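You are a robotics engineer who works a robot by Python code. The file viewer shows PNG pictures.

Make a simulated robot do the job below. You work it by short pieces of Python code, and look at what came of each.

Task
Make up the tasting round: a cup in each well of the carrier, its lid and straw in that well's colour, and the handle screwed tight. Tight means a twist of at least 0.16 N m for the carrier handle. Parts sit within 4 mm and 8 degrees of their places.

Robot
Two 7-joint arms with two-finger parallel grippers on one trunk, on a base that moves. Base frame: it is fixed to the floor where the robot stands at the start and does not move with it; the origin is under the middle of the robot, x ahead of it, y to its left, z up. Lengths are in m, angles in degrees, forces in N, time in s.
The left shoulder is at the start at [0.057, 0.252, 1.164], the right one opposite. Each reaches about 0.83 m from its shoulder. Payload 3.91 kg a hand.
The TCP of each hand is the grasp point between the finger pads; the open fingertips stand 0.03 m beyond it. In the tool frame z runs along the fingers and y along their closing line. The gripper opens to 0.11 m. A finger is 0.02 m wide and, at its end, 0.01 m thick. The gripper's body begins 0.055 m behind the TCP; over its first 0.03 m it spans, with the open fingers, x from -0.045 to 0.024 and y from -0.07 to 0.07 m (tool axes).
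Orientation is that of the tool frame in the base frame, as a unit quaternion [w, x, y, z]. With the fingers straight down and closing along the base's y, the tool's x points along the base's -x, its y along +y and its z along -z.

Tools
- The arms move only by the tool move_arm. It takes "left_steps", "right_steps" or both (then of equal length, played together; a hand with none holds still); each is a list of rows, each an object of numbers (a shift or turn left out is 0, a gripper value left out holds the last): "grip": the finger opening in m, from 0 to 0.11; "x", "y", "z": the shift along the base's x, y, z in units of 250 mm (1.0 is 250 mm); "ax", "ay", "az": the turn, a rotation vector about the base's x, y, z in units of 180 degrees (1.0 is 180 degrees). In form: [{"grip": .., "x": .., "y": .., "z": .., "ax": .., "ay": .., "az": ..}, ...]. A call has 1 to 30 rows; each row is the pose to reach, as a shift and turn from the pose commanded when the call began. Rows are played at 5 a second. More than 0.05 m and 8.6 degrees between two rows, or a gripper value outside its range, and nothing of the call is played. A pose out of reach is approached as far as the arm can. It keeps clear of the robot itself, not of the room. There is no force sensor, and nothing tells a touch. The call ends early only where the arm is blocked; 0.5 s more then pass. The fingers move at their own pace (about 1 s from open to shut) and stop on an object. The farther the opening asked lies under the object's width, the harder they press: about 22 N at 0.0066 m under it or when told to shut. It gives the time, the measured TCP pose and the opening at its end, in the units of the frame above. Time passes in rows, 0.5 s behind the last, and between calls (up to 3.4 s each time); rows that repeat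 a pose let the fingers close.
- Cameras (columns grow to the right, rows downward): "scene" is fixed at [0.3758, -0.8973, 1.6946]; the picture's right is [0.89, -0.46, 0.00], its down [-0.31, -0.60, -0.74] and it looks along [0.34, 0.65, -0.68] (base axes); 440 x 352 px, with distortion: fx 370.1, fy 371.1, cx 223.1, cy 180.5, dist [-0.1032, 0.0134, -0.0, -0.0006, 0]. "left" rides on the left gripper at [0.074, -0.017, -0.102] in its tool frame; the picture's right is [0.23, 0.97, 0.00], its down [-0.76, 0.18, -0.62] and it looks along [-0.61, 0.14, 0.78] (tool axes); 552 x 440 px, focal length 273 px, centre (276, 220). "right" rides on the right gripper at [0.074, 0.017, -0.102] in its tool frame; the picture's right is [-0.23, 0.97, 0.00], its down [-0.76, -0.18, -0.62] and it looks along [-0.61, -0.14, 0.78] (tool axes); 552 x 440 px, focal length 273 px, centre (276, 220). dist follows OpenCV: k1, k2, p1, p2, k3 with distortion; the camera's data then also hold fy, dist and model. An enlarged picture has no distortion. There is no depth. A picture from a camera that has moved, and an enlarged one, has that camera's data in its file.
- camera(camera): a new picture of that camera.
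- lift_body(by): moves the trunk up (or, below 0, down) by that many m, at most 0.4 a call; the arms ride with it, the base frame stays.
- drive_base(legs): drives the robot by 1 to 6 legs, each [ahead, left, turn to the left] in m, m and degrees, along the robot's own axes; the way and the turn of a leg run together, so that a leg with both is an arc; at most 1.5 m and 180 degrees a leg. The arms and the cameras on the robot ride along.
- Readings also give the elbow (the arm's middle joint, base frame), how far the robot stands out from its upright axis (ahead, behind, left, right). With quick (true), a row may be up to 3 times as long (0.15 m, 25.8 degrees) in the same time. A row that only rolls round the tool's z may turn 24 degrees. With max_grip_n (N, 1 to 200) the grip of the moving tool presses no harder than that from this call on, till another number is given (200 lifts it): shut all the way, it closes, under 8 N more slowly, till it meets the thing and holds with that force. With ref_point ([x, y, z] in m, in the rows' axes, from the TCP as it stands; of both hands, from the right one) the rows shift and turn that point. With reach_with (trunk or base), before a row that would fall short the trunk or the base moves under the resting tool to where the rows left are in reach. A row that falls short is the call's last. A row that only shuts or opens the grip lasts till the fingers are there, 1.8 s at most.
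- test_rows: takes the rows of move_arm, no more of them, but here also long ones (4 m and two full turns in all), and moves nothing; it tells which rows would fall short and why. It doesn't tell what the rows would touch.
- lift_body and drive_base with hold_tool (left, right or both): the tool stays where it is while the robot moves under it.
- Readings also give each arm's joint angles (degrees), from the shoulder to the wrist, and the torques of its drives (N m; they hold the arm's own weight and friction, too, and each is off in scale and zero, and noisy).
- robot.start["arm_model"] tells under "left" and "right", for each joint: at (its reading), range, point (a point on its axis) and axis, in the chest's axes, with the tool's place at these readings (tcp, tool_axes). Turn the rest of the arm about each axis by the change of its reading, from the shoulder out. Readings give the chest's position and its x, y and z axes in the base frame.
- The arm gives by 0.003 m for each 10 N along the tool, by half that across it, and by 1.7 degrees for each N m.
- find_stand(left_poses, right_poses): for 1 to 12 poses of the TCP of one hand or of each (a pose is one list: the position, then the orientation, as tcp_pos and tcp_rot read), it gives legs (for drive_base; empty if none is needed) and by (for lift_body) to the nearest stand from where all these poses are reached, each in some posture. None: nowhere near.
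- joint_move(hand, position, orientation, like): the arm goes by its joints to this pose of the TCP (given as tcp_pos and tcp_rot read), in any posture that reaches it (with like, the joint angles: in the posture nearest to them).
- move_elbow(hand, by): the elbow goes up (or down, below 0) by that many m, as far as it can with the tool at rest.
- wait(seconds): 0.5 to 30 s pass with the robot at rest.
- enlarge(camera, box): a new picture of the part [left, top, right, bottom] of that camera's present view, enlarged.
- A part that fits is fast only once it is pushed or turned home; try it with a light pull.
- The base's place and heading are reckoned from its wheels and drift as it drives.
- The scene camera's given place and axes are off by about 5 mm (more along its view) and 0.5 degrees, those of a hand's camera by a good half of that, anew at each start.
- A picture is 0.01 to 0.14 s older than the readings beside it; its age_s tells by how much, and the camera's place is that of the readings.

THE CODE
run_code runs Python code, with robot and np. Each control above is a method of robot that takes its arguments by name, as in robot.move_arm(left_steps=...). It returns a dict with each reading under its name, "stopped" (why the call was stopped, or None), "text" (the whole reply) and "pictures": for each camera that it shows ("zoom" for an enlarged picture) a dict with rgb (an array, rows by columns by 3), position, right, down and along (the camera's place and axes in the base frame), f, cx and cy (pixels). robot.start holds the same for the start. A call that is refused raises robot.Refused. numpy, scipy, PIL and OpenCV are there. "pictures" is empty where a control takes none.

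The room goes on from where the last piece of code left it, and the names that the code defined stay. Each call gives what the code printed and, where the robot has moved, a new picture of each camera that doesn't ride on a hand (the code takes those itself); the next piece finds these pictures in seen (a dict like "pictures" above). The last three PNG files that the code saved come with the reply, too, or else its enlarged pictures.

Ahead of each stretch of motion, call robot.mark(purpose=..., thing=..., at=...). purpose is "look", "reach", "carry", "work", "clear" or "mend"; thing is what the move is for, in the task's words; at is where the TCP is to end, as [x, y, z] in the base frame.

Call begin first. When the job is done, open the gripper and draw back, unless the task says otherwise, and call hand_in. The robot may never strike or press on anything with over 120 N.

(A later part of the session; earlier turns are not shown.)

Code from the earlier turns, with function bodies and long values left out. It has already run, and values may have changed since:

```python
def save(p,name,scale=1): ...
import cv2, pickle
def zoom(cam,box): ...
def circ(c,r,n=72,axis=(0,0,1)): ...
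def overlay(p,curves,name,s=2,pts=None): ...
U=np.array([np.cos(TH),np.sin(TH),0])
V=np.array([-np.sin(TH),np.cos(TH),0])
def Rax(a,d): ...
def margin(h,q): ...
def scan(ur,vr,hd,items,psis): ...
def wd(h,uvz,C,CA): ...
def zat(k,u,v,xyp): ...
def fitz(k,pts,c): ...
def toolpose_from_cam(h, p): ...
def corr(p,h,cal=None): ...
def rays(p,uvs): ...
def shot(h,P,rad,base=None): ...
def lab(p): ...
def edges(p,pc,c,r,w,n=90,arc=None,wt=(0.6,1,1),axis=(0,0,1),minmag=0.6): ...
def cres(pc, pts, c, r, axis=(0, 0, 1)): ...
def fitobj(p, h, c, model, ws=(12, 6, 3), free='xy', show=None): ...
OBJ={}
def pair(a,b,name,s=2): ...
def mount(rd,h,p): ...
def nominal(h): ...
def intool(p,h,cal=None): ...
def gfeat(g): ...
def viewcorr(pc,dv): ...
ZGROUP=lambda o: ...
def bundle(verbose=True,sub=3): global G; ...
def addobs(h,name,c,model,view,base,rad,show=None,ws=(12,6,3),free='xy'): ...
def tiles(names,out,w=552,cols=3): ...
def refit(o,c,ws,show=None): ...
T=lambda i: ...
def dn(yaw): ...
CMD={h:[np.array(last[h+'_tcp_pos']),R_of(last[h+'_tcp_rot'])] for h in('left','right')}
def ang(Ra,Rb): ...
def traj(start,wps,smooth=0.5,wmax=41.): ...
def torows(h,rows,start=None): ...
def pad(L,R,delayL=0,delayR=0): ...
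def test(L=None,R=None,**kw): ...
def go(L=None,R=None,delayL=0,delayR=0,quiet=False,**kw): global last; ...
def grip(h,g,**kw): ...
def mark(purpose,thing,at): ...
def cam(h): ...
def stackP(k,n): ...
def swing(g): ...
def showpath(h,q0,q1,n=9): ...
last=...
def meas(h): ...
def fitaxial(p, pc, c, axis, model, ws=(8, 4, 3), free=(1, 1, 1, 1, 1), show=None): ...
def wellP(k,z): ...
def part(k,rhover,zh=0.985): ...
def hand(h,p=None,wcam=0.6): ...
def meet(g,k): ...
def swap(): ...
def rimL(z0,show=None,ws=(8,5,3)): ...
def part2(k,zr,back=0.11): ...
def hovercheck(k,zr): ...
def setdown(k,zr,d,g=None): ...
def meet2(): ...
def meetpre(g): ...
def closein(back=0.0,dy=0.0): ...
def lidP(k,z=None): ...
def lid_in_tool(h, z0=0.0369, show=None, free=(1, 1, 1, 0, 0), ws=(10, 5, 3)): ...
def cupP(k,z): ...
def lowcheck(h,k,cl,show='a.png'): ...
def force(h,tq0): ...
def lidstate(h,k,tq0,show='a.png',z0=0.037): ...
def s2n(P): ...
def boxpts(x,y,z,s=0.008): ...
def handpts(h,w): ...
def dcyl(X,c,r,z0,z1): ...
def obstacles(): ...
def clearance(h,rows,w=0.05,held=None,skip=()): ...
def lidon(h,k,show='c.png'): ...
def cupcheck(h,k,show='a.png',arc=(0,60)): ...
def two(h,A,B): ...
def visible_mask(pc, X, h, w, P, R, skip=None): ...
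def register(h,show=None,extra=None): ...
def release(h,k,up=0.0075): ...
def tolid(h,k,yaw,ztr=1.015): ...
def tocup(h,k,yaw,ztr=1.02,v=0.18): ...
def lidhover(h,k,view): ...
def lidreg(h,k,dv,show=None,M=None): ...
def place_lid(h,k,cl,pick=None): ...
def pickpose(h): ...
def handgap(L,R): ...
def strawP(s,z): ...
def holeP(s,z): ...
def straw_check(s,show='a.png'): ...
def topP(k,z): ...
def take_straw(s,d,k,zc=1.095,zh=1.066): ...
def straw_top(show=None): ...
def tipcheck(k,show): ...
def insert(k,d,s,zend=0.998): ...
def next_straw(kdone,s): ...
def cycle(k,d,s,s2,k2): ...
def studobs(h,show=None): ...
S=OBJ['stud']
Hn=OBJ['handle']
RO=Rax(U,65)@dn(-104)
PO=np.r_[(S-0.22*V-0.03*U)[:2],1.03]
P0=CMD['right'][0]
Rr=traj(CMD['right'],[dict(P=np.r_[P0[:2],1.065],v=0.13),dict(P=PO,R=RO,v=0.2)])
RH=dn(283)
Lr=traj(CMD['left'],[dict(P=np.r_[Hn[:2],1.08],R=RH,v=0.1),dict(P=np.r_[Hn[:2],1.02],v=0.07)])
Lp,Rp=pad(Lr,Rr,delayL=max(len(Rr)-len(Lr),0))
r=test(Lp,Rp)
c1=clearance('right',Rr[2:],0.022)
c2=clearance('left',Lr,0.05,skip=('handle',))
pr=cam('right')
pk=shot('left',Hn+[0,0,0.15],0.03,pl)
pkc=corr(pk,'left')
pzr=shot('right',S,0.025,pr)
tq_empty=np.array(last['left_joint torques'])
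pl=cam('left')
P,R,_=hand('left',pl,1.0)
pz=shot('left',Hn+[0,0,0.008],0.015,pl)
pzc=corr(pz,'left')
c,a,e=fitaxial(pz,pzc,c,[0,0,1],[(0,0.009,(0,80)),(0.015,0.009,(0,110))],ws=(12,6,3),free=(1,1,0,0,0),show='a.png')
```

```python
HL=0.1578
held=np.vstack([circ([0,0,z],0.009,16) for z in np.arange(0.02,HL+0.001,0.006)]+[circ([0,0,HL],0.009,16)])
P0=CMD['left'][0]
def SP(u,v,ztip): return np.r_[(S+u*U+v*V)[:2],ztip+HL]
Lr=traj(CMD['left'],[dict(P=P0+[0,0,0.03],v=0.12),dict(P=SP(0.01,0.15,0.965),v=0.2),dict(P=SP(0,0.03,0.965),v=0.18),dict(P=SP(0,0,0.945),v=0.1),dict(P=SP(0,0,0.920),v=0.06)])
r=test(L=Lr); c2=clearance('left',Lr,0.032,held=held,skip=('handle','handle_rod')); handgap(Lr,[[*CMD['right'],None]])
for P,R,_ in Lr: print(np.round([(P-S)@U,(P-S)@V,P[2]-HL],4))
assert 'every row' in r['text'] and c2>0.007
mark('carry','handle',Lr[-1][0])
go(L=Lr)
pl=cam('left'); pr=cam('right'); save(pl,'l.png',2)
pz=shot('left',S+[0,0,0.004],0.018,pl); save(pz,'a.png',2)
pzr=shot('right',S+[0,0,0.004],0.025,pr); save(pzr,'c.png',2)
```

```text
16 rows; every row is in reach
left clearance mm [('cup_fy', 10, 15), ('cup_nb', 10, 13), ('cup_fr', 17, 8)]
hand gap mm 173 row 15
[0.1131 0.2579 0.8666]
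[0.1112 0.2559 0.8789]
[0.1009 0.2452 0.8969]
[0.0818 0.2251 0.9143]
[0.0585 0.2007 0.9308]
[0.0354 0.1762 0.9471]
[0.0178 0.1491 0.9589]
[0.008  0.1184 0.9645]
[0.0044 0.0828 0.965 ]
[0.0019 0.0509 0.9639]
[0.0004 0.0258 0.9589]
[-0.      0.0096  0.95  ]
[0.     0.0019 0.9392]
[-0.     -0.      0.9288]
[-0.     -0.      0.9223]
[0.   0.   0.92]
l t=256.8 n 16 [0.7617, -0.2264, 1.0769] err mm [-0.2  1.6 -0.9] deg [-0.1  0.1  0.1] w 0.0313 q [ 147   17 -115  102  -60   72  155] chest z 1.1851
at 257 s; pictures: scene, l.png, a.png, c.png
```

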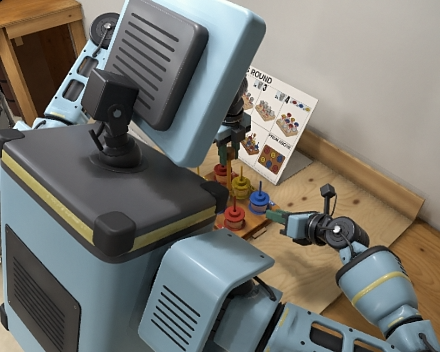

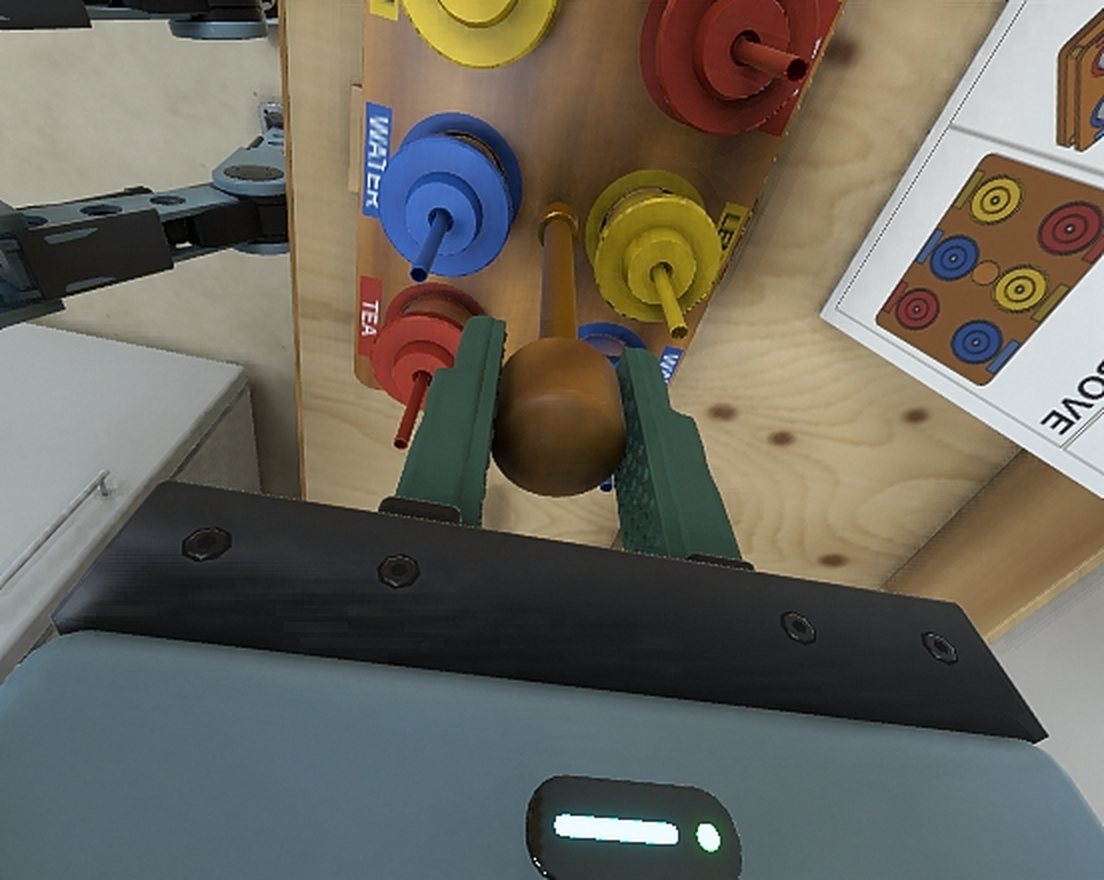

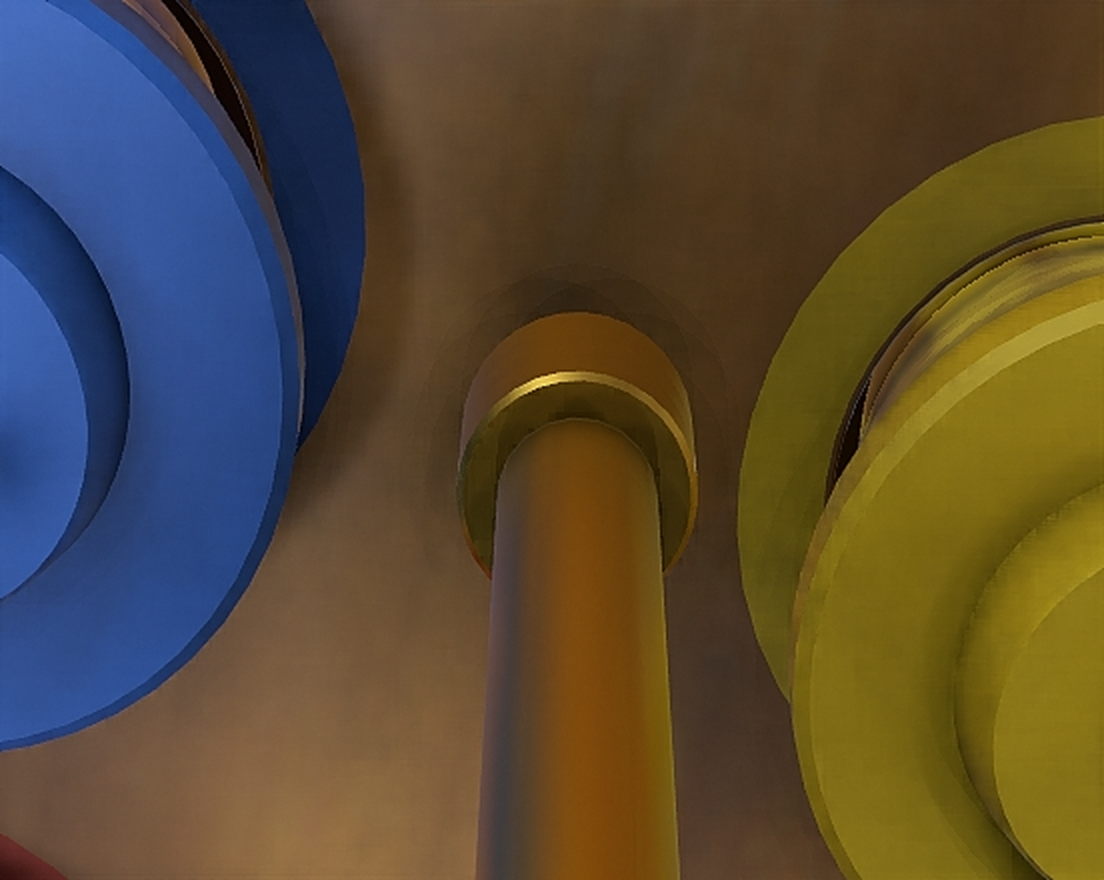

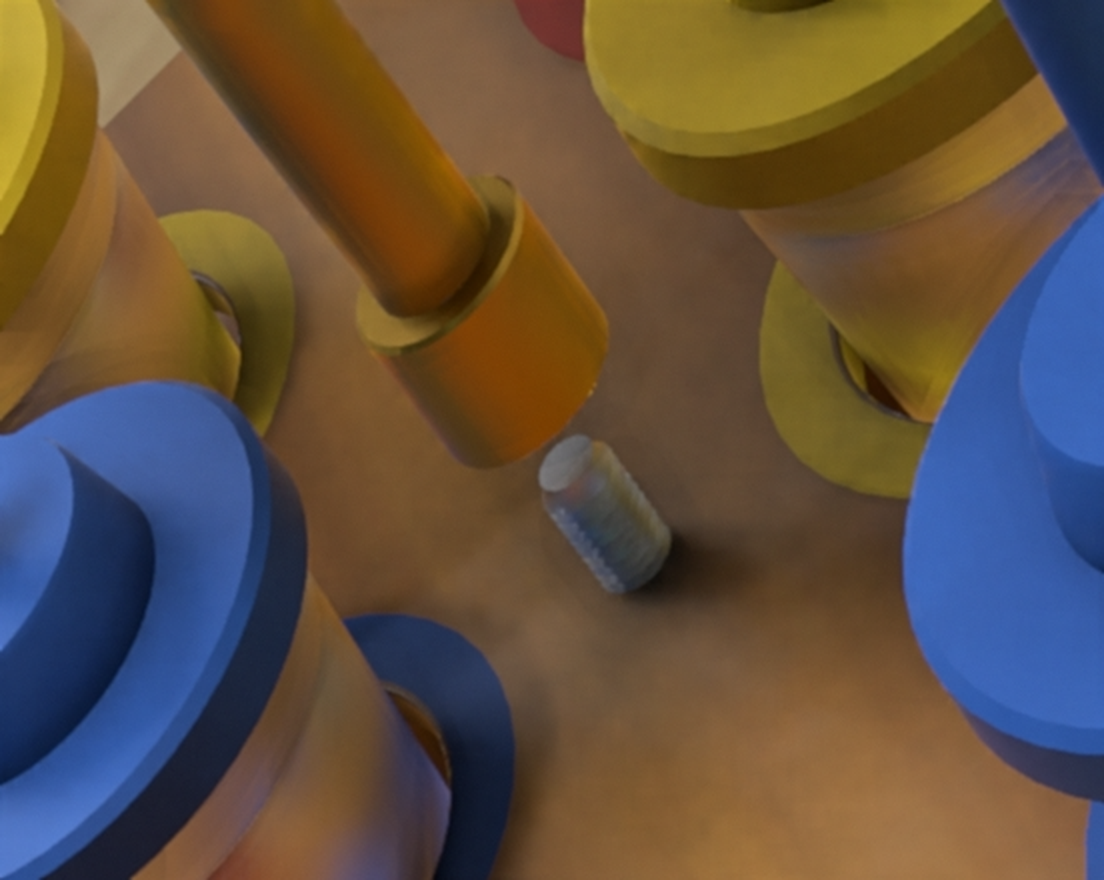

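```python
FM=[(0,0.009,(0,80)),(0.015,0.009,(0,110))]
def tip_left(show=None):
    pl=cam('left'); P,R,_=hand('left',pl,1.0)
    pz=shot('left',P+R@[0,0,HL-0.007],0.015,pl); pt=intool(pz,'left')
    c,a,e=fitaxial(pz,pt,[0,0,HL],[0,0,-1],FM,ws=(14,8,4,3),free=(1,1,0,0,0),show=show)
    return c,e
ct,e=tip_left('a.png'); print('tip in tool',ct,e)
Pg,Rg,dv=register('left',show='b.png'); tipw=Pg+Rg@ct; print('reg P',Pg,'tilt',np.degrees(Rg[:2,2]).round(2),'tip',tipw,'off U,V mm',np.round([(tipw-S)@U*1e3,(tipw-S)@V*1e3],2))
def right_obs(zt,show=None,stud=None):
    pr=cam('right'); pzr=shot('right',S+[0,0,0.004],0.025,pr); pc=corr(pzr,'right')
    if stud is None:
        cs,_,e=fitaxial(pzr,pc,S,[0,0,1],[(0,0.0029,None),(-0.0137,0.004,(0,75))],ws=(30,15,6,3),free=(1,1,0,0,0))
    else: cs=stud
    cf,_,e2=fitaxial(pzr,pc,np.r_[cs[:2],zt],[0,0,1],FM,ws=(20,10,5,3),free=(1,1,0,0,0))
    if show: overlay(pc,[circ(cs,0.0029),circ(cs-[0,0,0.0137],0.004),circ(cf,0.009),circ(cf+[0,0,0.015],0.009)],show)
    print('stud',cs,'ferrule',cf,'off U,V mm',np.round([(cf-cs)@U*1e3,(cf-cs)@V*1e3],2)); return cs,cf,pzr,pc
cs,cf,pzr,pc=right_obs(tipw[2],'c.png')
```

```text
tip in tool [-0.0001  0.0012  0.1578] 4.060963113538609e-05
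register left [('fr', 19), ('fy', 42), ('fb', 18), ('nb', 40), ('nr', 28)] shift mm [-0.32 -0.43  0.13] rot [-0.05 -0.02  0.14] sd [0.36 0.44 0.22] med 0.19
reg P [ 0.7616 -0.2263  1.0778] tilt [-0.01 -0.1 ] tip [ 0.7627 -0.2264  0.92  ] off U,V mm [1.14 1.39]
stud [ 0.7616 -0.2268  0.9115] ferrule [ 0.7625 -0.2255  0.92  ] off U,V mm [1.17 1.11]
at 257 s; pictures: a.png, b.png, c.png
```

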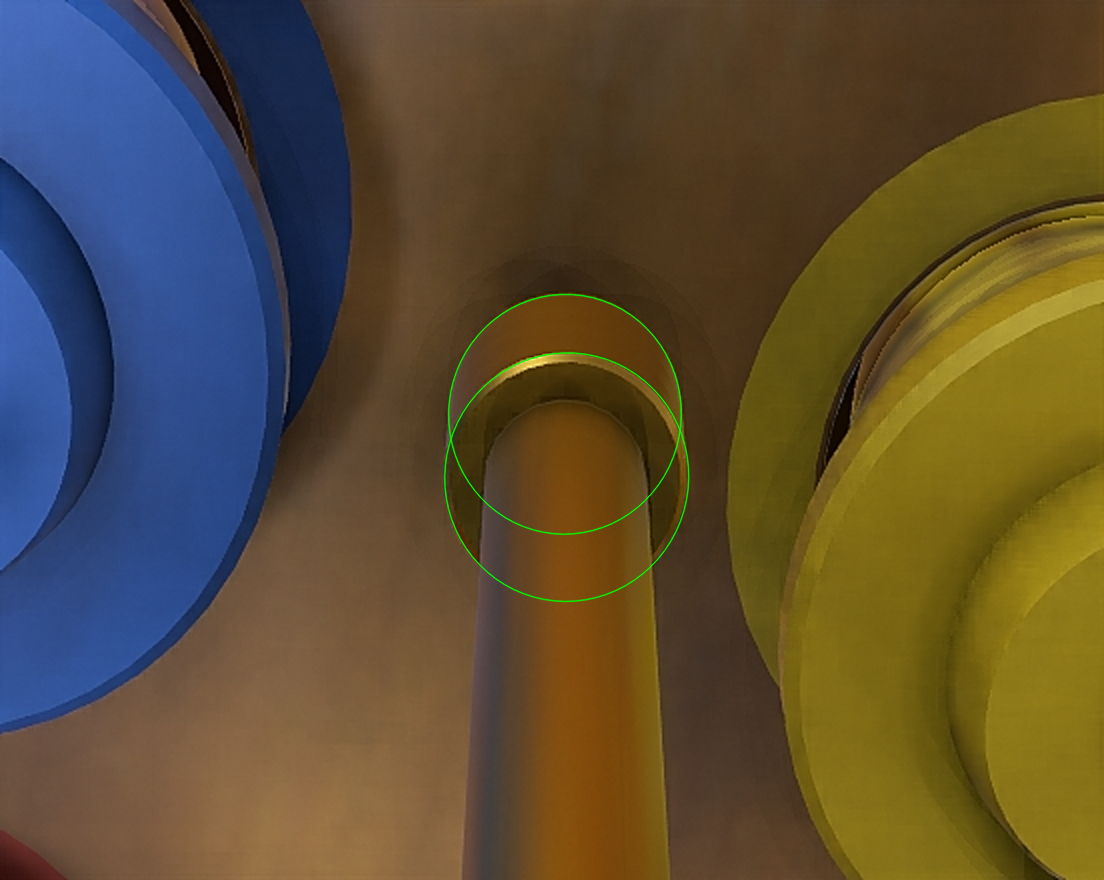

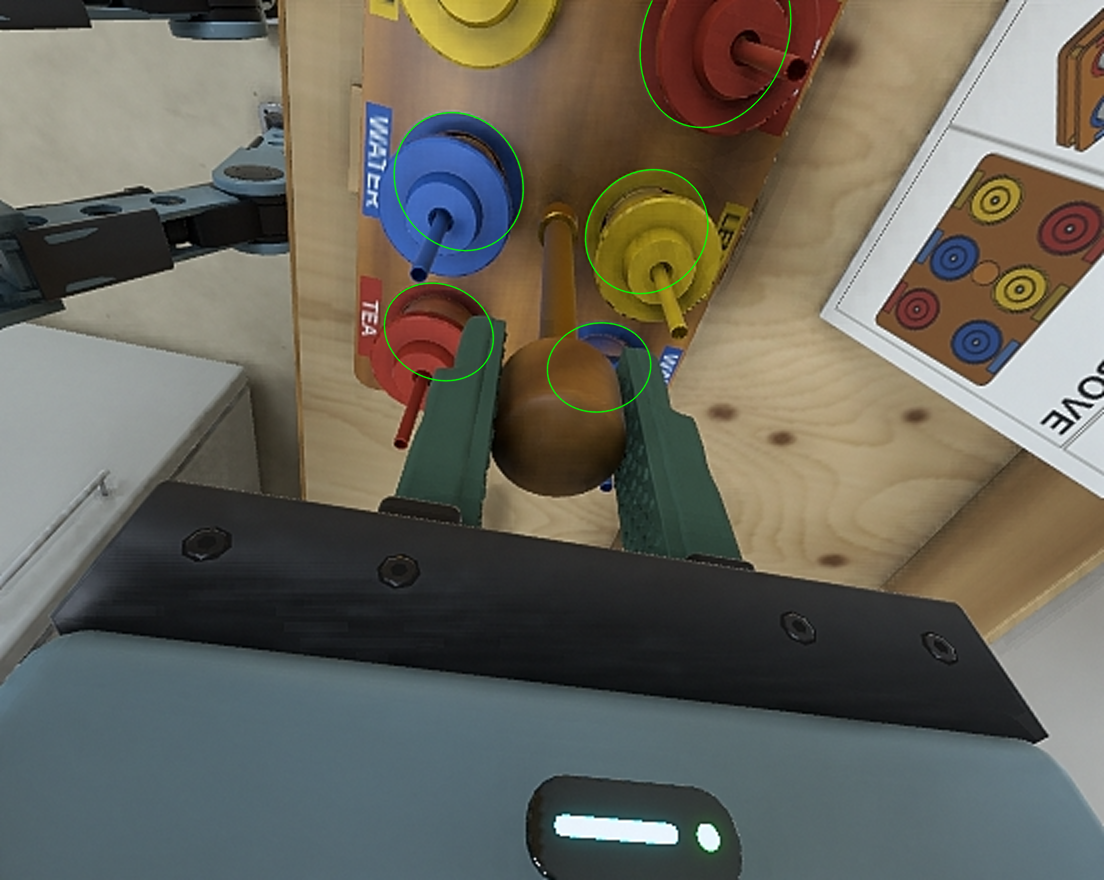

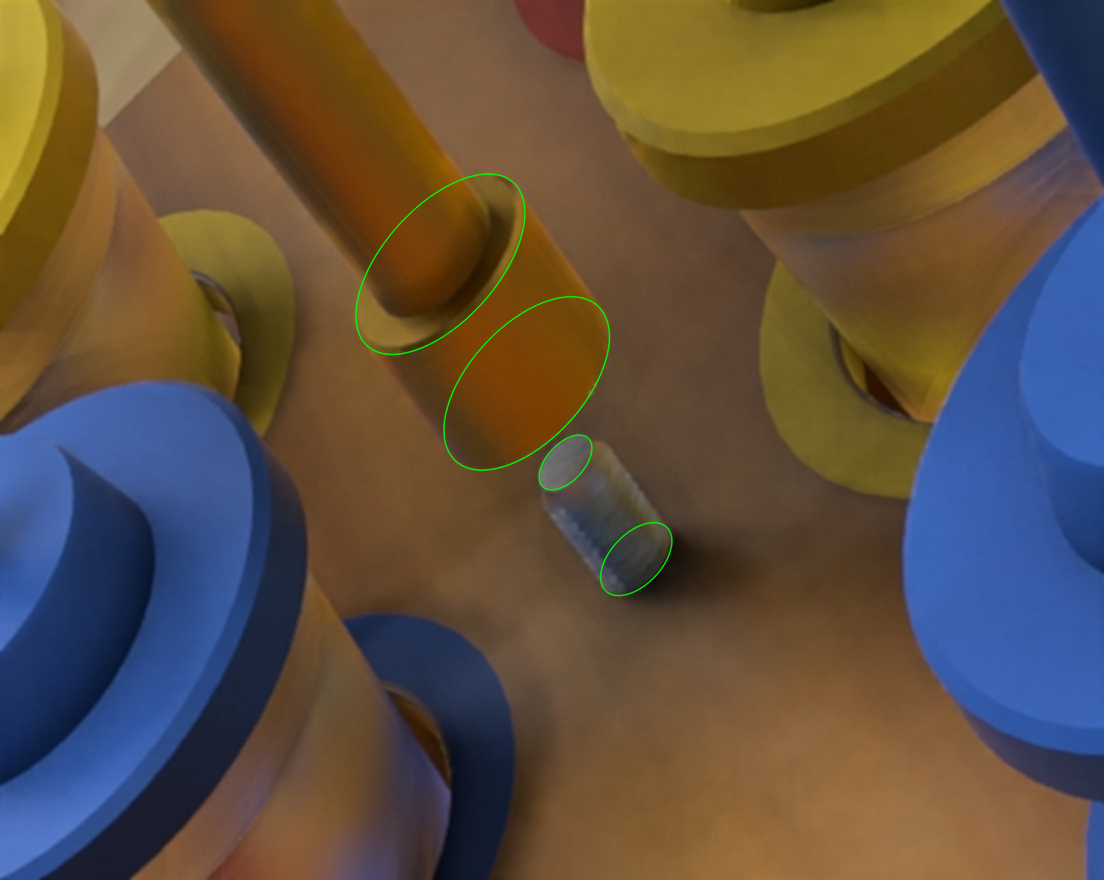

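```python
tq0=np.array(last['left_joint torques']); STUDR=cs.copy()
P0=CMD['left'][0]; P1=P0-0.00115*U-0.0011*V
Lr=traj(CMD['left'],[dict(P=P1+[0,0,-0.003],v=0.015),dict(P=P1+[0,0,-0.013],v=0.018)],smooth=0.3)
mark('carry','handle',Lr[-1][0])
go(L=Lr); print('F',force('left',tq0).round(1),last['left_joint torques'])
ct,e=tip_left(); print('tip in tool',ct)
Pg,Rg,dv=register('left'); tipw=Pg+Rg@ct; print('reg P',Pg,'tip',tipw,'off U,V mm',np.round([(tipw-S)@U*1e3,(tipw-S)@V*1e3],2))
def right_z(z0,show=None):
    pr=cam('right'); pzr=shot('right',S+[0,0,0.004],0.025,pr); pc=corr(pzr,'right')
    return pzr,pc
pzr,pc=right_z(0.907); 
cf,_,e2=fitaxial(pzr,pc,np.r_[STUDR[:2],tipw[2]],[0,0,1],FM,ws=(20,10,5,3),free=(1,1,0,0,0))
overlay(pc,[circ(STUDR-[0,0,0.0137],0.004),circ(cf,0.009),circ(cf+[0,0,0.015],0.009)],'c.png'); print(cf,np.round([(cf-STUDR)@U*1e3,(cf-STUDR)@V*1e3],2))
```

```text
l t=258.4 n 6 [0.7596, -0.228, 1.0636] err mm [-1.4  1.3 -1.2] deg [-0.1  0.1  0.1] w 0.0313 q [ 146   16 -116  103  -61   70  156] chest z 1.1851
F [-1.1  0.3  0.9] [18.45, 1.04, 7.23, -3.76, 0.75, 0.39, 0.28]
tip in tool [-0.0001  0.0012  0.1578]
register left [('fr', 19), ('fy', 43), ('fb', 11), ('nb', 40), ('nr', 23)] shift mm [-0.86  0.97  0.04] rot [-0.06 -0.04  0.04] sd [0.38 0.46 0.23] med 0.17
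reg P [ 0.76   -0.2276  1.0641] tip [ 0.7612 -0.2277  0.9063] off U,V mm [-0.57  0.42]
[ 0.7611 -0.2265  0.9063] [-0.46  0.43]
at 258 s; pictures: scene, c.png
```

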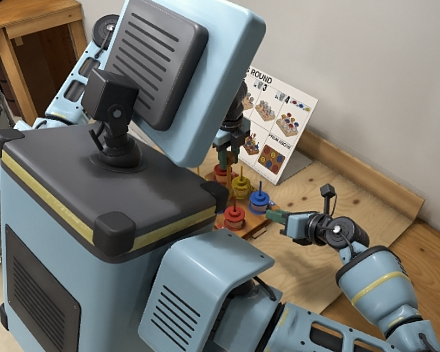

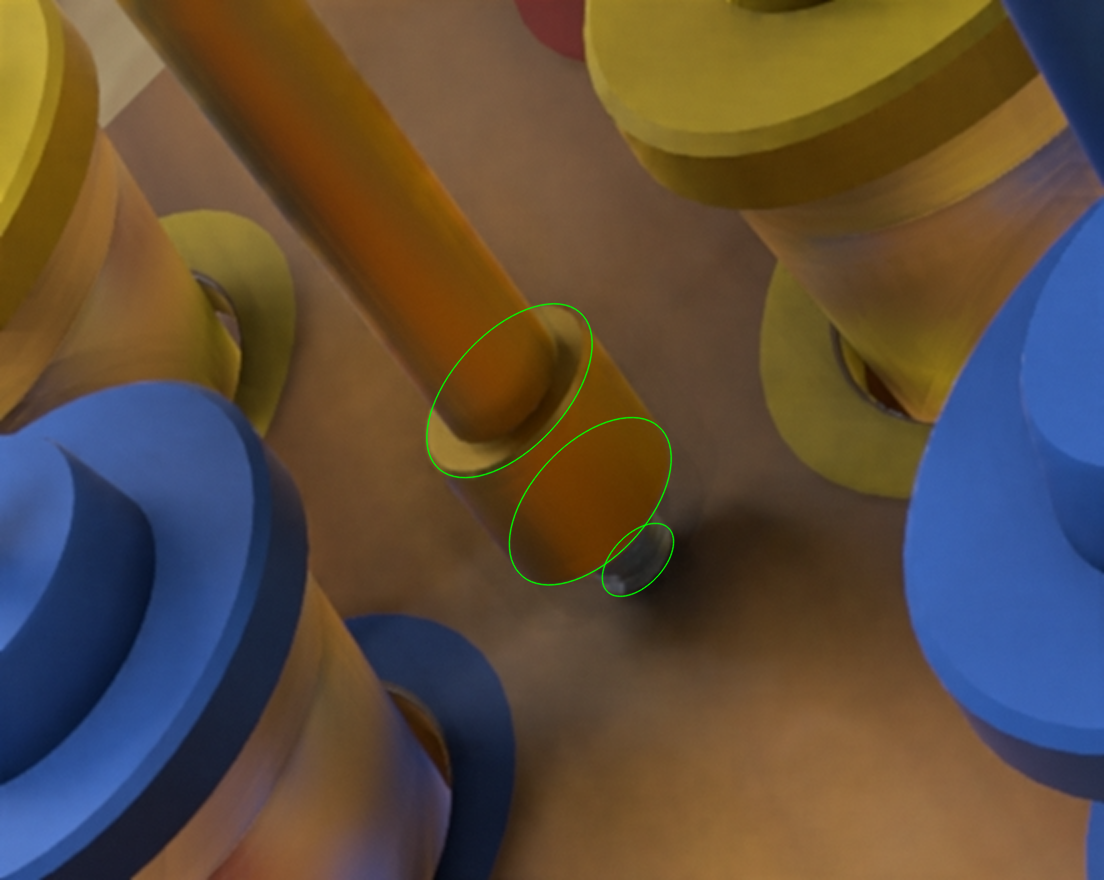

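```python
tq0=np.array(last['left_joint torques'])
P0=CMD['left'][0]; P1=P0+0.0004*U-0.0003*V+[0,0,-0.0055]
Lr=traj(CMD['left'],[dict(P=P1,v=0.012)],smooth=0.2)
mark('carry','handle',Lr[-1][0])
go(L=Lr); print('F',force('left',tq0).round(1),last['left_joint torques'])
def ferr(z0,show='c.png'):
    # right camera: U offset and height, assuming V offset 0
    pzr,pc=right_z(z0)
    cf,_,e2=fitaxial(pzr,pc,np.r_[STUDR[:2],z0],[0,0,1],FM,ws=(20,10,5,3),free=(1,1,0,0,0))
    d=cf-pc['position']; s=((STUDR-pc['position'])@V)/(d@V); c2=pc['position']+s*d
    if show: overlay(pc,[circ(np.r_[STUDR[:2],0.8978],0.009),circ(cf,0.009),circ(cf+[0,0,0.015],0.009)],show)
    print('ferrule z if centred in V: %.4f'%c2[2],'gap mm %.2f'%((c2[2]-0.8978)*1e3),'U off %.2f'%((c2-STUDR)@U*1e3),'res',round(e2*1e3,3)); return c2
ct,e=tip_left(); print('tip in tool',ct)
Pg,Rg,dv=register('left'); tipw=Pg+Rg@ct; print('reg P',Pg,'tip',tipw,'off U,V mm',np.round([(tipw-S)@U*1e3,(tipw-S)@V*1e3],2))
ferr(tipw[2])
```

```text
l t=259.3 n 4 [0.762, -0.2289, 1.0614] err mm [0.5 0.6 2.1] deg [-0.   0.2  0.1] w 0.0314 q [ 145   16 -116  103  -61   70  156] chest z 1.1852
F [ 0.3 -1.7 -4.1] [17.99, 0.97, 6.53, -1.76, 0.83, 0.05, 0.38]
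tip in tool [-0.0007  0.0004  0.1578]
register left [('fr', 19), ('fy', 43), ('fb', 9), ('nb', 40), ('nr', 17)] shift mm [-0.47 -0.3   0.72] rot [-0.03 -0.03  0.08] sd [0.39 0.37 0.2 ] med 0.19
reg P [ 0.7616 -0.2273  1.0611] tip [ 0.7619 -0.2281  0.9033] off U,V mm [-0.03 -0.06]
ferrule z if centred in V: 0.9025 gap mm 4.71 U off -0.18 res 0.066
at 259 s; pictures: scene, c.png
```

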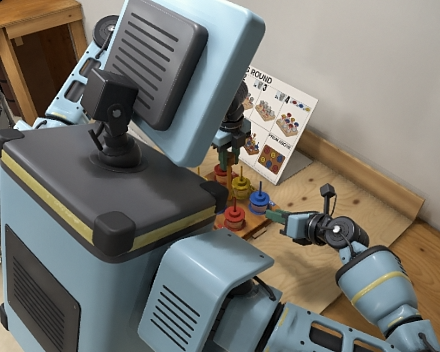

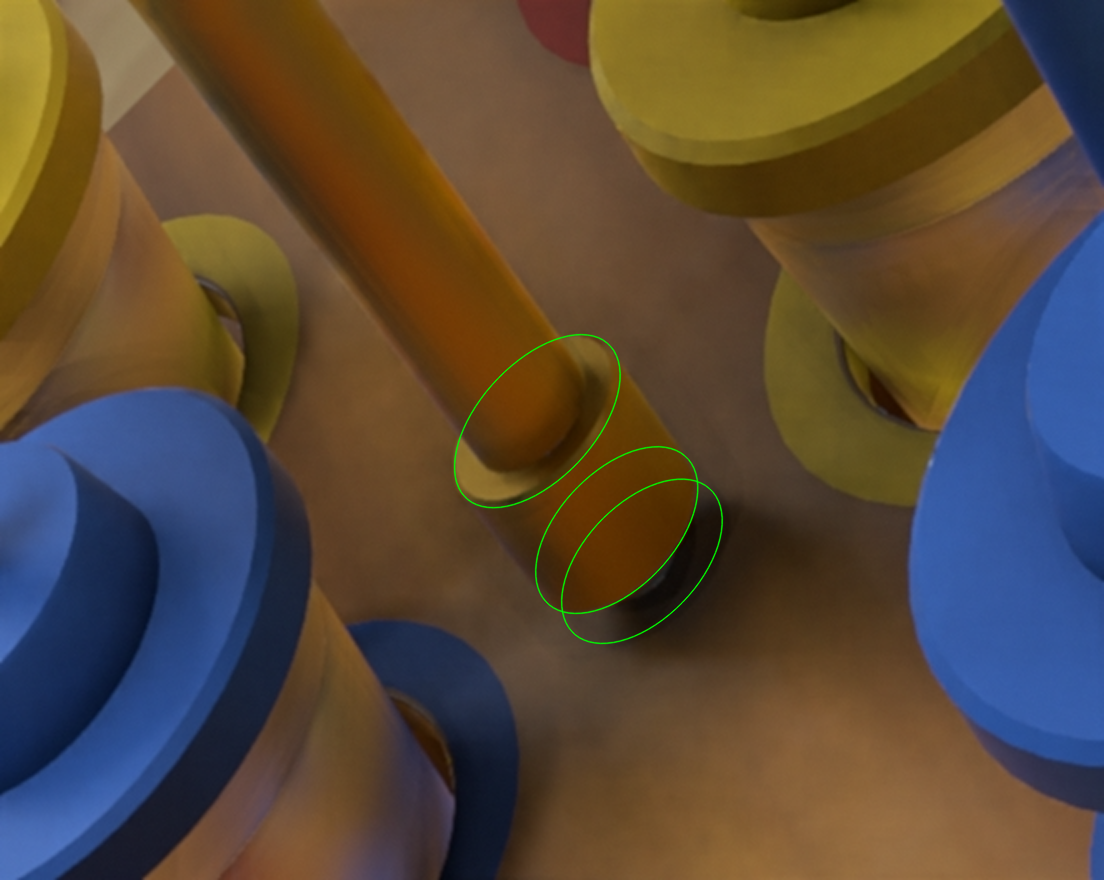

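```python
REF=right_z(0.9)[0]
def gray(p): 
    g=cv2.GaussianBlur(cv2.cvtColor(p['rgb'].astype(np.uint8),cv2.COLOR_RGB2LAB).astype(np.float32),(0,0),1.0); return g
LIDF=[('top_fy',),('top_nb',)]
def rview():
    # right zoom, camera turned so that the static well rings / lids fall on their reference places
    pr=cam('right'); p=shot('right',S+[0,0,0.004],0.025,pr); pc=corr(p,'right')
    feats=[(OBJ['w_fy'],0.031),(OBJ['w_nb'],0.031),(OBJ['w_ny'],0.031)]
    return p,pc
def shift_to_ref(p):
    a=gray(REF)[...,2]; b=gray(p)[...,2]
    m=np.ones(a.shape,np.uint8); cv2.line(m,(90,0),(330,300),0,130); m[:6]=0; m[-6:]=0; m[:,:6]=0; m[:,-6:]=0
    ga=np.hypot(cv2.Sobel(a,cv2.CV_32F,1,0),cv2.Sobel(a,cv2.CV_32F,0,1)); gb=np.hypot(cv2.Sobel(b,cv2.CV_32F,1,0),cv2.Sobel(b,cv2.CV_32F,0,1))
    ga=cv2.GaussianBlur(np.sqrt(ga),(0,0),2.5); gb=cv2.GaussianBlur(np.sqrt(gb),(0,0),2.5)
    M=np.eye(2,3,dtype=np.float32); cc,M=cv2.findTransformECC(ga,gb,M,cv2.MOTION_EUCLIDEAN,(3,200,1e-6),m,1)
    q=dict(REF); q['rgb']=cv2.warpAffine(p['rgb'],M,a.shape[::-1],flags=cv2.INTER_LINEAR|cv2.WARP_INVERSE_MAP,borderMode=cv2.BORDER_REPLICATE)
    return q,cc,M
def ferr2(z0,show='c.png'):
    p,_=rview(); q,cc,M=shift_to_ref(p); pc=corr(REF,'right')
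    cf,_,e2=fitaxial(q,pc,np.r_[STUDR[:2],z0],[0,0,1],FM,ws=(12,8,5,3),free=(1,1,0,0,0))
    d=cf-pc['position']; s=((STUDR-pc['position'])@V)/(d@V); c2=pc['position']+s*d
    if show: overlay({**pc,'rgb':q['rgb']},[circ(cf,0.009),circ(cf+[0,0,0.015],0.009)],show)
    print('ecc %.2f'%cc,M[:,2].round(1),'ferrule z %.4f'%c2[2],'U off %.2f'%((c2-STUDR)@U*1e3),'res',round(e2*1e3,3)); return c2[2]
Z0=ferr2(0.9025,None)
YAW=283.
def roll_rows(y0,y1,dz=0,step=15.):
    n=int(np.ceil(abs(y1-y0)/step))+1; w=np.ones(n); w[0]=w[-1]=0.5; s=np.cumsum(w)/w.sum(); P=CMD['left'][0]
    return [[P+[0,0,dz*k],dn(y0+(y1-y0)*k),None] for k in s]
Lr=roll_rows(283,103,-0.001)
full=roll_rows(283,-35,-0.002); r=test(L=full); clearance('left',full,0.032,skip=('handle','handle_rod')); handgap(full,[[*CMD['right'],None]])
assert 'every row' in r['text']
tq1=np.array(last['left_joint torques'])
mark('work','handle',Lr[-1][0])
try: go(L=Lr)
except robot.Refused as ex:
    print('refused',ex); Lr=roll_rows(283,103,0); go(L=Lr)
YAW=103.
print('F',force('left',tq0).round(1),last['left_joint torques'])
Z1=ferr2(0.9015)
```

```text
ecc 1.00 [-0. -0.] ferrule z 0.9025 U off -0.19 res 0.061
23 rows; left hand would fall short: row 13, 14, 15, 16, 17, 18, 19, 20, 21, 22 (row 13: joint 1, 3, 7 at its end (1 is at the shoulder); short by 0.002 m and 132.0 degrees; another posture of the arm reaches the last pose; with reach_with the robot looks for a place from which the rows are in reach)
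left clearance mm [('straw_in_nb', 31, 13), ('straw_in_fy', 32, 13), ('straw_in_nr', 65, 19)]
hand gap mm 137 row 15
Traceback (most recent call last):
  File "code100", line 31, in <module>
    assert 'every row' in r['text']
           ^^^^^^^^^^^^^^^^^^^^^^^^
AssertionError
at 259 s; pictures: scene, 760_zoom.png, 762_zoom.png
```

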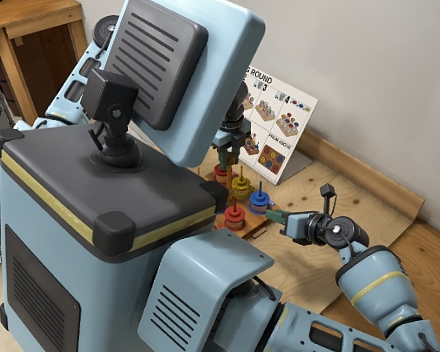

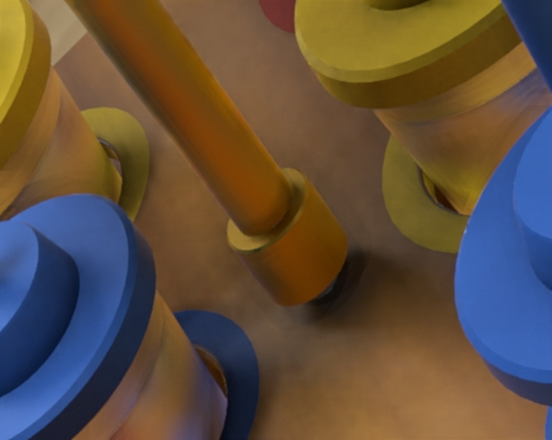

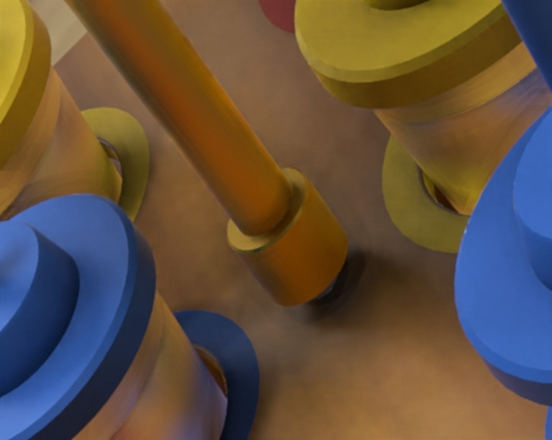

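```python
_torows0=torows
def torows(h,rows):
    out=_torows0(h,rows); prev=np.zeros(3)
    for o in out:
        v=np.array([o.get('ax',0),o.get('ay',0),o.get('az',0)],float); n=np.linalg.norm(v)
        if n>1e-6:
            alt=v-2*v/n
            if np.linalg.norm(alt-prev)<np.linalg.norm(v-prev): v=alt
        o['ax'],o['ay'],o['az']=[float(x) for x in v]; prev=v
    return out
print([round(o['az']*180) for o in torows('left',full)])
r=test(L=full); print(last['text'].split('\n')[5:14])
```

```text
[-7, -22, -36, -51, -65, -80, -94, -108, -123, -137, -152, -166, -181, -195, -210, -224, -238, -253, -267, -282, -296, -311, -318]
23 rows; every row is in reach
['left_joint torques: [17.99, 0.97, 6.53, -1.76, 0.83, 0.05, 0.38]', 'left_elbow: [0.5609, -0.0119, 1.3425]', 'right_tcp_pos: [0.782, -0.449, 1.0305]', 'right_tcp_rot: [-0.486, 0.664, 0.52, 0.23]', 'right_width: 0.0224', 'right_joint angles: [80.6, 76.6, -69.0, 131.5, -54.4, 34.3, -27.7]', 'right_joint torques: [8.52, 4.68, 6.45, 3.35, 0.46, -0.38, -0.04]', 'right_elbow: [0.7148, -0.9075, 1.1317]', "left joints allow a turn about the tool's z of: [330.0, -40.0]"]
at 259 s; pictures: scene
```

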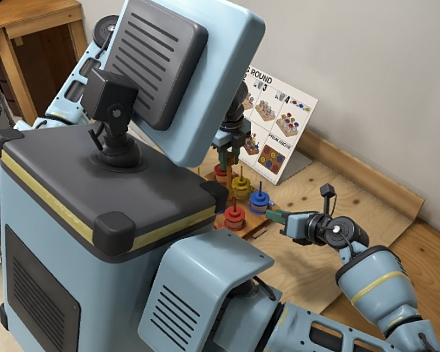

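```python
Lr=roll_rows(283,103,-0.001); print([round(o['az']*180) for o in torows('left',Lr)])
tq1=np.array(last['left_joint torques'])
mark('work','handle',Lr[-1][0])
try: go(L=Lr)
except robot.Refused as ex:
    print('refused',ex); Lr=roll_rows(283,103,0); go(L=Lr)
YAW=103.
print('F',force('left',tq0).round(1),last['left_joint torques'])
Z1=ferr2(0.9015)
pl=cam('left'); save(pl,'l.png',2)
```

```text
[-8, -22, -37, -53, -68, -82, -98, -112, -127, -143, -158, -172, -180]
l t=262.3 n 13 [0.7602, -0.2281, 1.0584] err mm [-1.3  1.4  0.1] deg [ 0.  -0.3  0.1] w 0.0314 q [129  21 -97 104 -75  85 -17] chest z 1.1862
F [-1.5 -0.1 -1. ] [17.62, 1.0, 7.6, -0.6, 0.83, 0.53, 0.31]
ecc 0.96 [-6.4  2.5] ferrule z 0.9018 U off -0.05 res 0.077
at 262 s; pictures: scene, c.png, l.png
```

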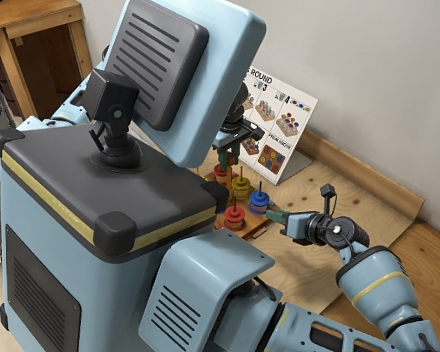

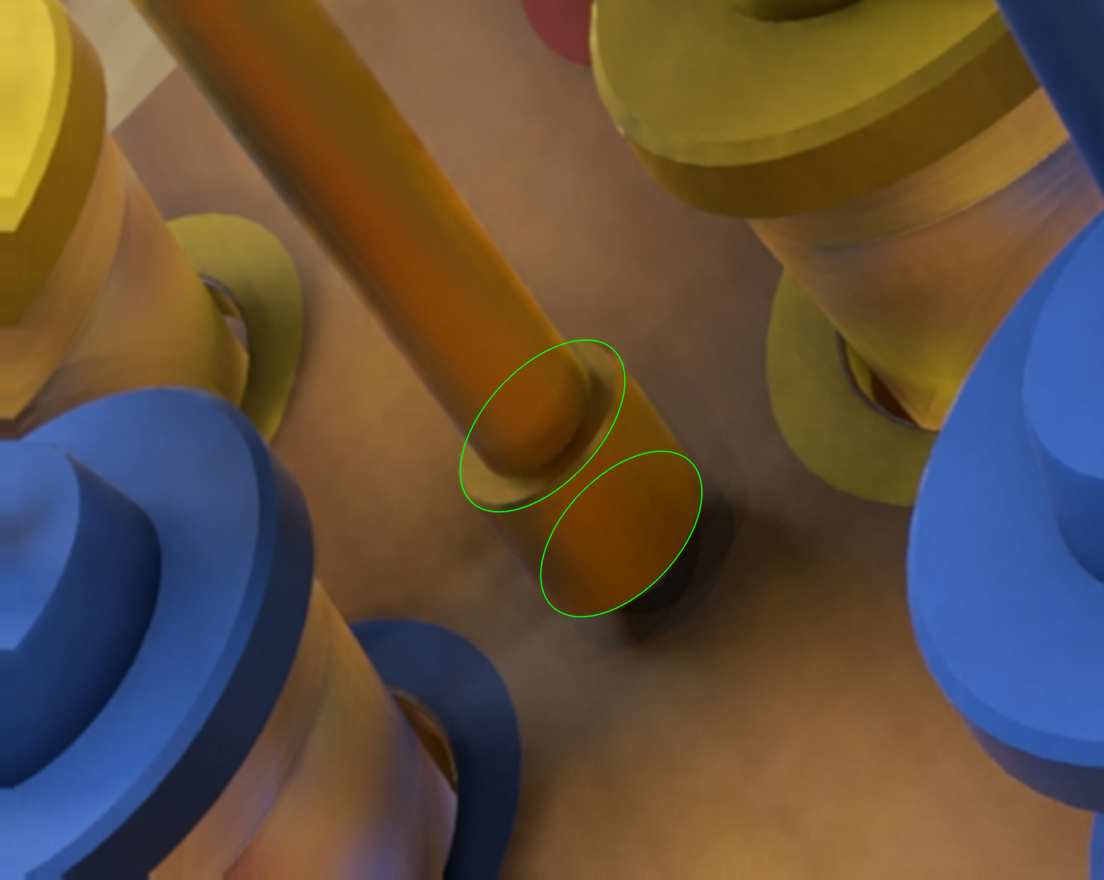

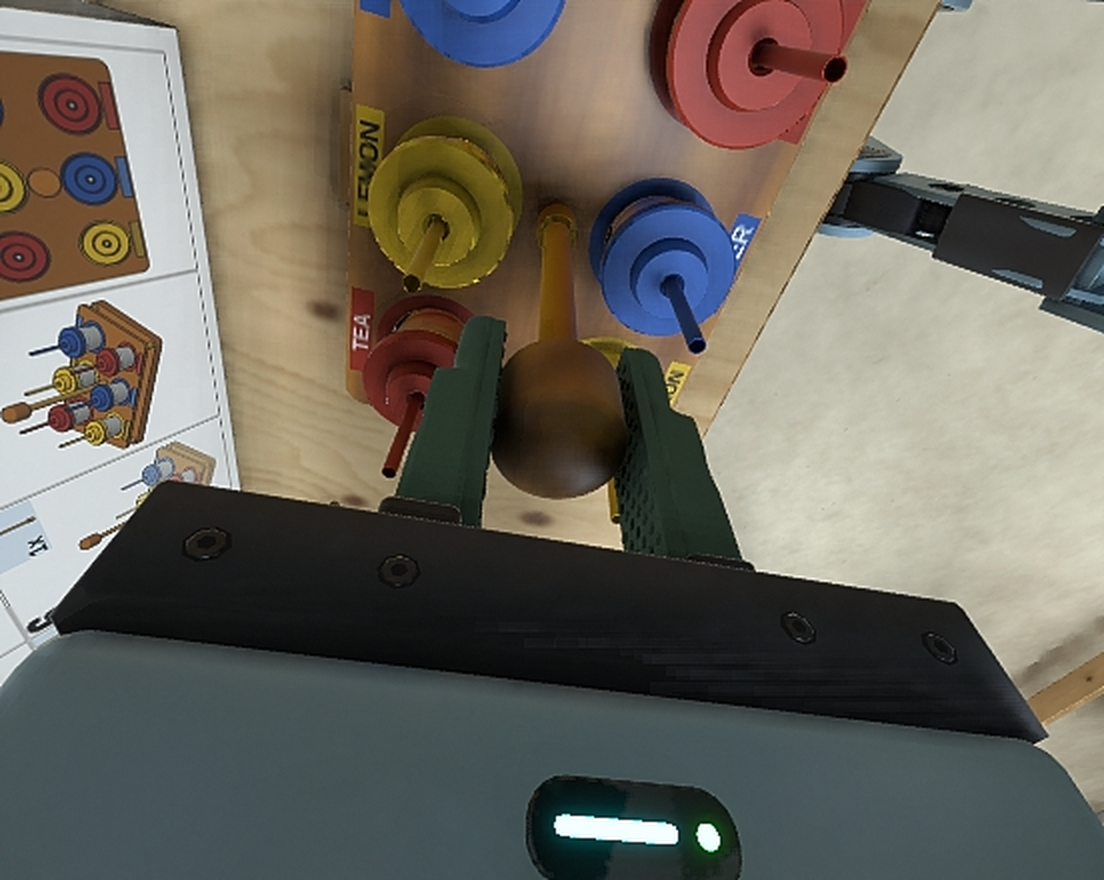

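```python
Pg,Rg,dv=register('left'); print(Pg, np.degrees(Rg[:2,2]).round(2))
pl=cam('left'); P,R,_=hand('left',pl,1.0)
pk2=shot('left',P+R@[0,0,0.008],0.03,pl); pt=intool(pk2,'left')
overlay(pt,[circ([-0.0007,0.0003,HL-dz],r) for dz,r in((0.139,0.016),(0.163,0.016))],'b.png')
ct,e=tip_left('a.png'); print(ct)
im=pk2['rgb'].astype(np.float32); g=im.mean(2); d=g-cv2.GaussianBlur(g,(0,0),12); 
im0=pk['rgb'].astype(np.float32); g0=im0.mean(2); d0=g0-cv2.GaussianBlur(g0,(0,0),12)
from PIL import Image
Image.fromarray(np.clip(128+np.hstack([cv2.GaussianBlur(d0,(0,0),1.2),cv2.GaussianBlur(d,(0,0),1.2)])*25,0,255).astype(np.uint8)).save('d.png')
```

```text
register left [('fr', 22), ('fy', 39), ('ny', 9), ('nb', 41), ('nr', 17)] shift mm [ 1.29 -0.11 -1.29] rot [0.25 0.11 0.32] sd [0.55 0.53 0.28] med 0.18
[ 0.7622 -0.2293  1.0593] [0.18 0.33]
[-0.0008  0.0007  0.1578]
at 262 s; pictures: b.png, a.png, d.png
```

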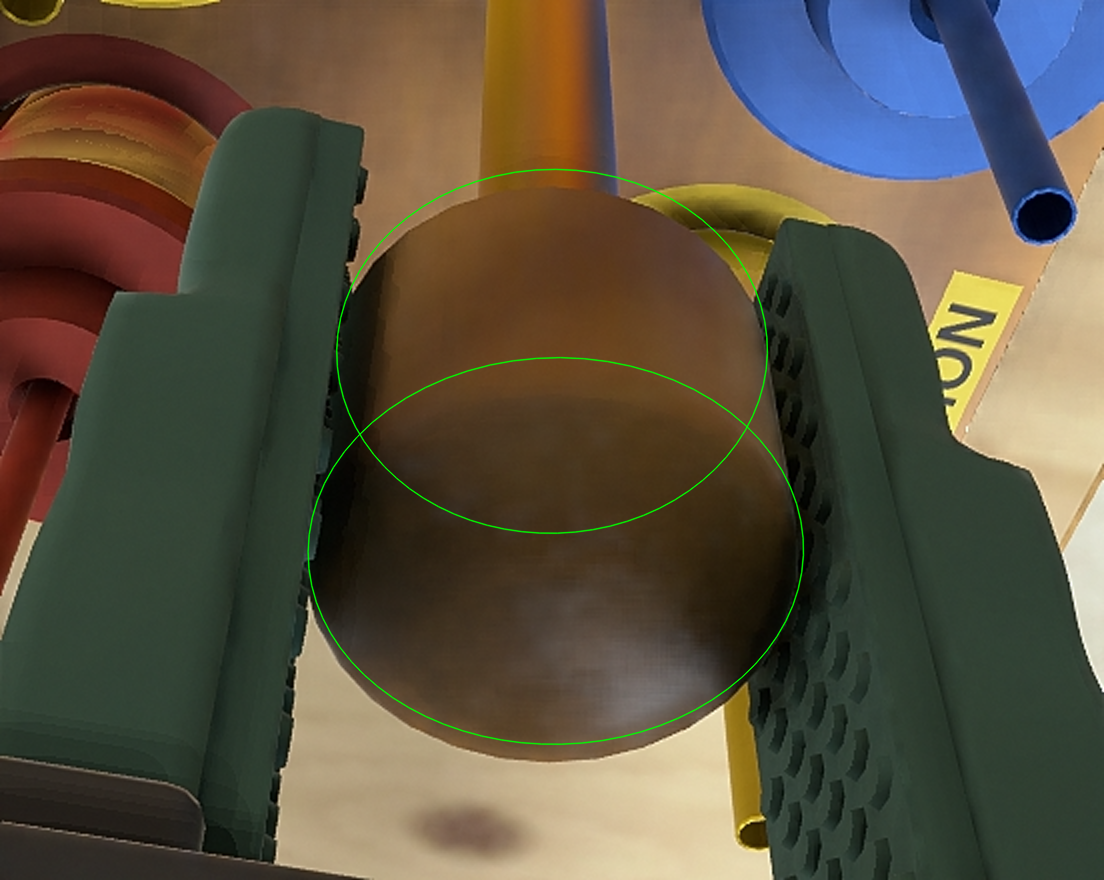

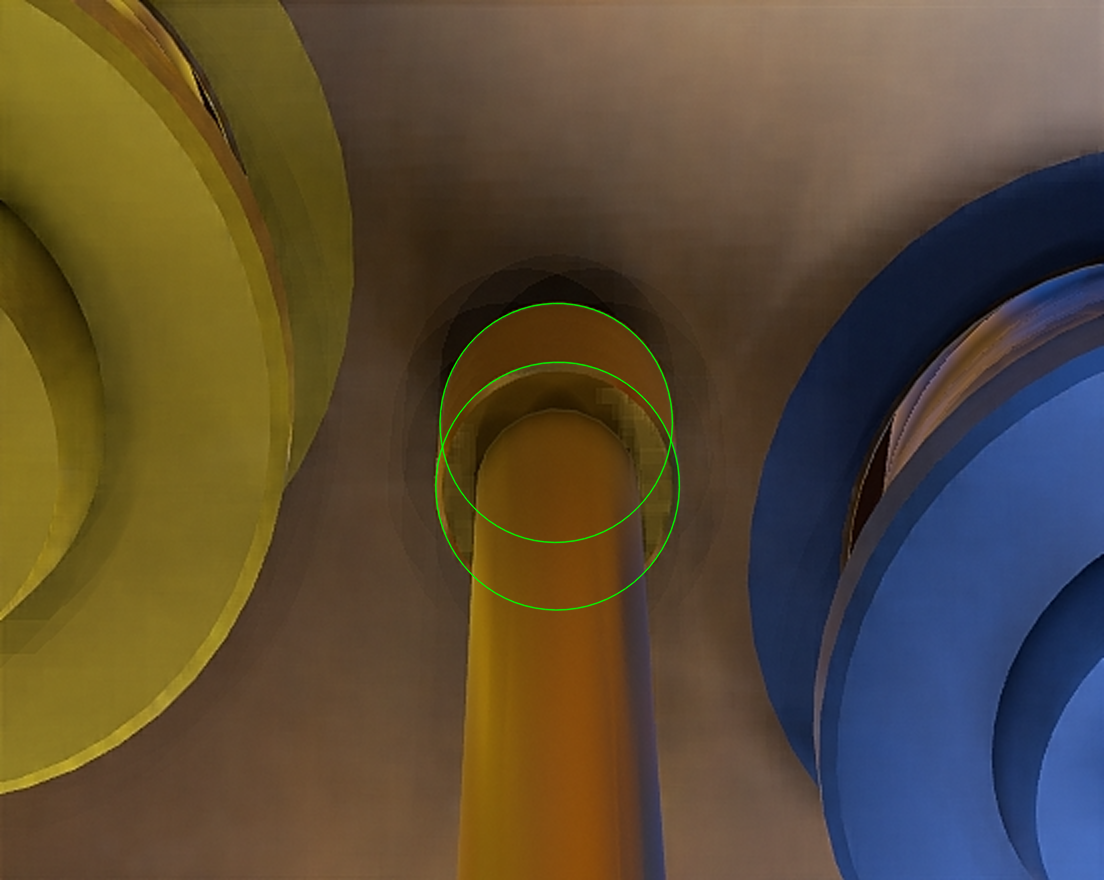

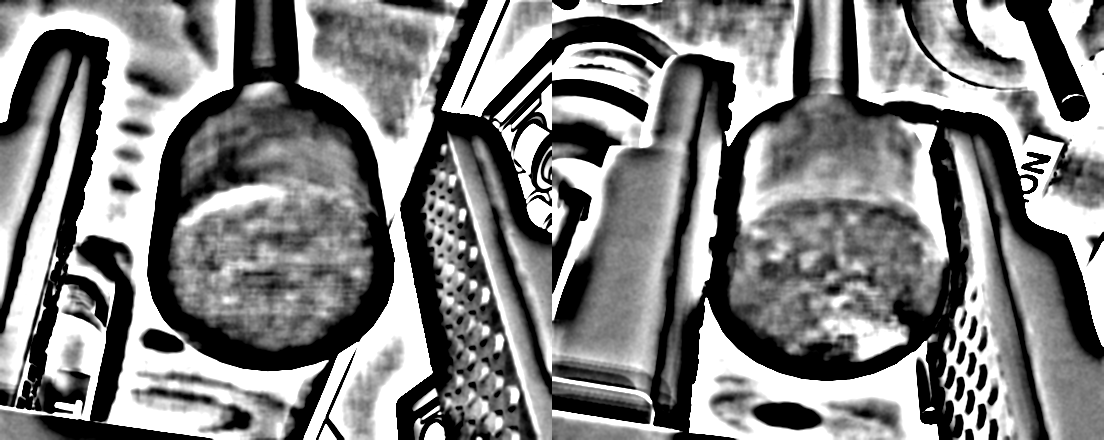

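```python
def knobshot():
    pl=cam('left'); return zoom('left',[235,160,327,252])
K1=knobshot()
Lr=roll_rows(YAW,-40,-0.0007); r=test(L=Lr); assert 'every row' in r['text']
mark('work','handle',Lr[-1][0]); go(L=Lr); YAW=-40.
print('F',force('left',tq0).round(1),last['left_joint torques'], [l for l in last['text'].split('\n') if 'allow' in l])
Z2=ferr2(0.9012); K2=knobshot()
Image.fromarray(np.hstack([K1['rgb'],K2['rgb']]).astype(np.uint8)).save('d.png')
pl=cam('left'); save(pl,'l.png',2)
```

```text
11 rows; every row is in reach
l t=264.8 n 11 [0.762, -0.2273, 1.056] err mm [ 0.5  2.2 -1.6] deg [-0.2  0.1  0.1] w 0.0314 q [ 122   21  -89  103  -81   92 -159] chest z 1.1858
F [ 0.1 -0.1  3.1] [19.65, 0.14, 8.72, -1.37, 0.56, 0.41, 0.29] ["left joints allow a turn about the tool's z of: [10.0, -360.0]"]
ecc 0.96 [-4.6  0.4] ferrule z 0.9013 U off -0.05 res 0.075
at 265 s; pictures: scene, c.png, d.png, l.png
```

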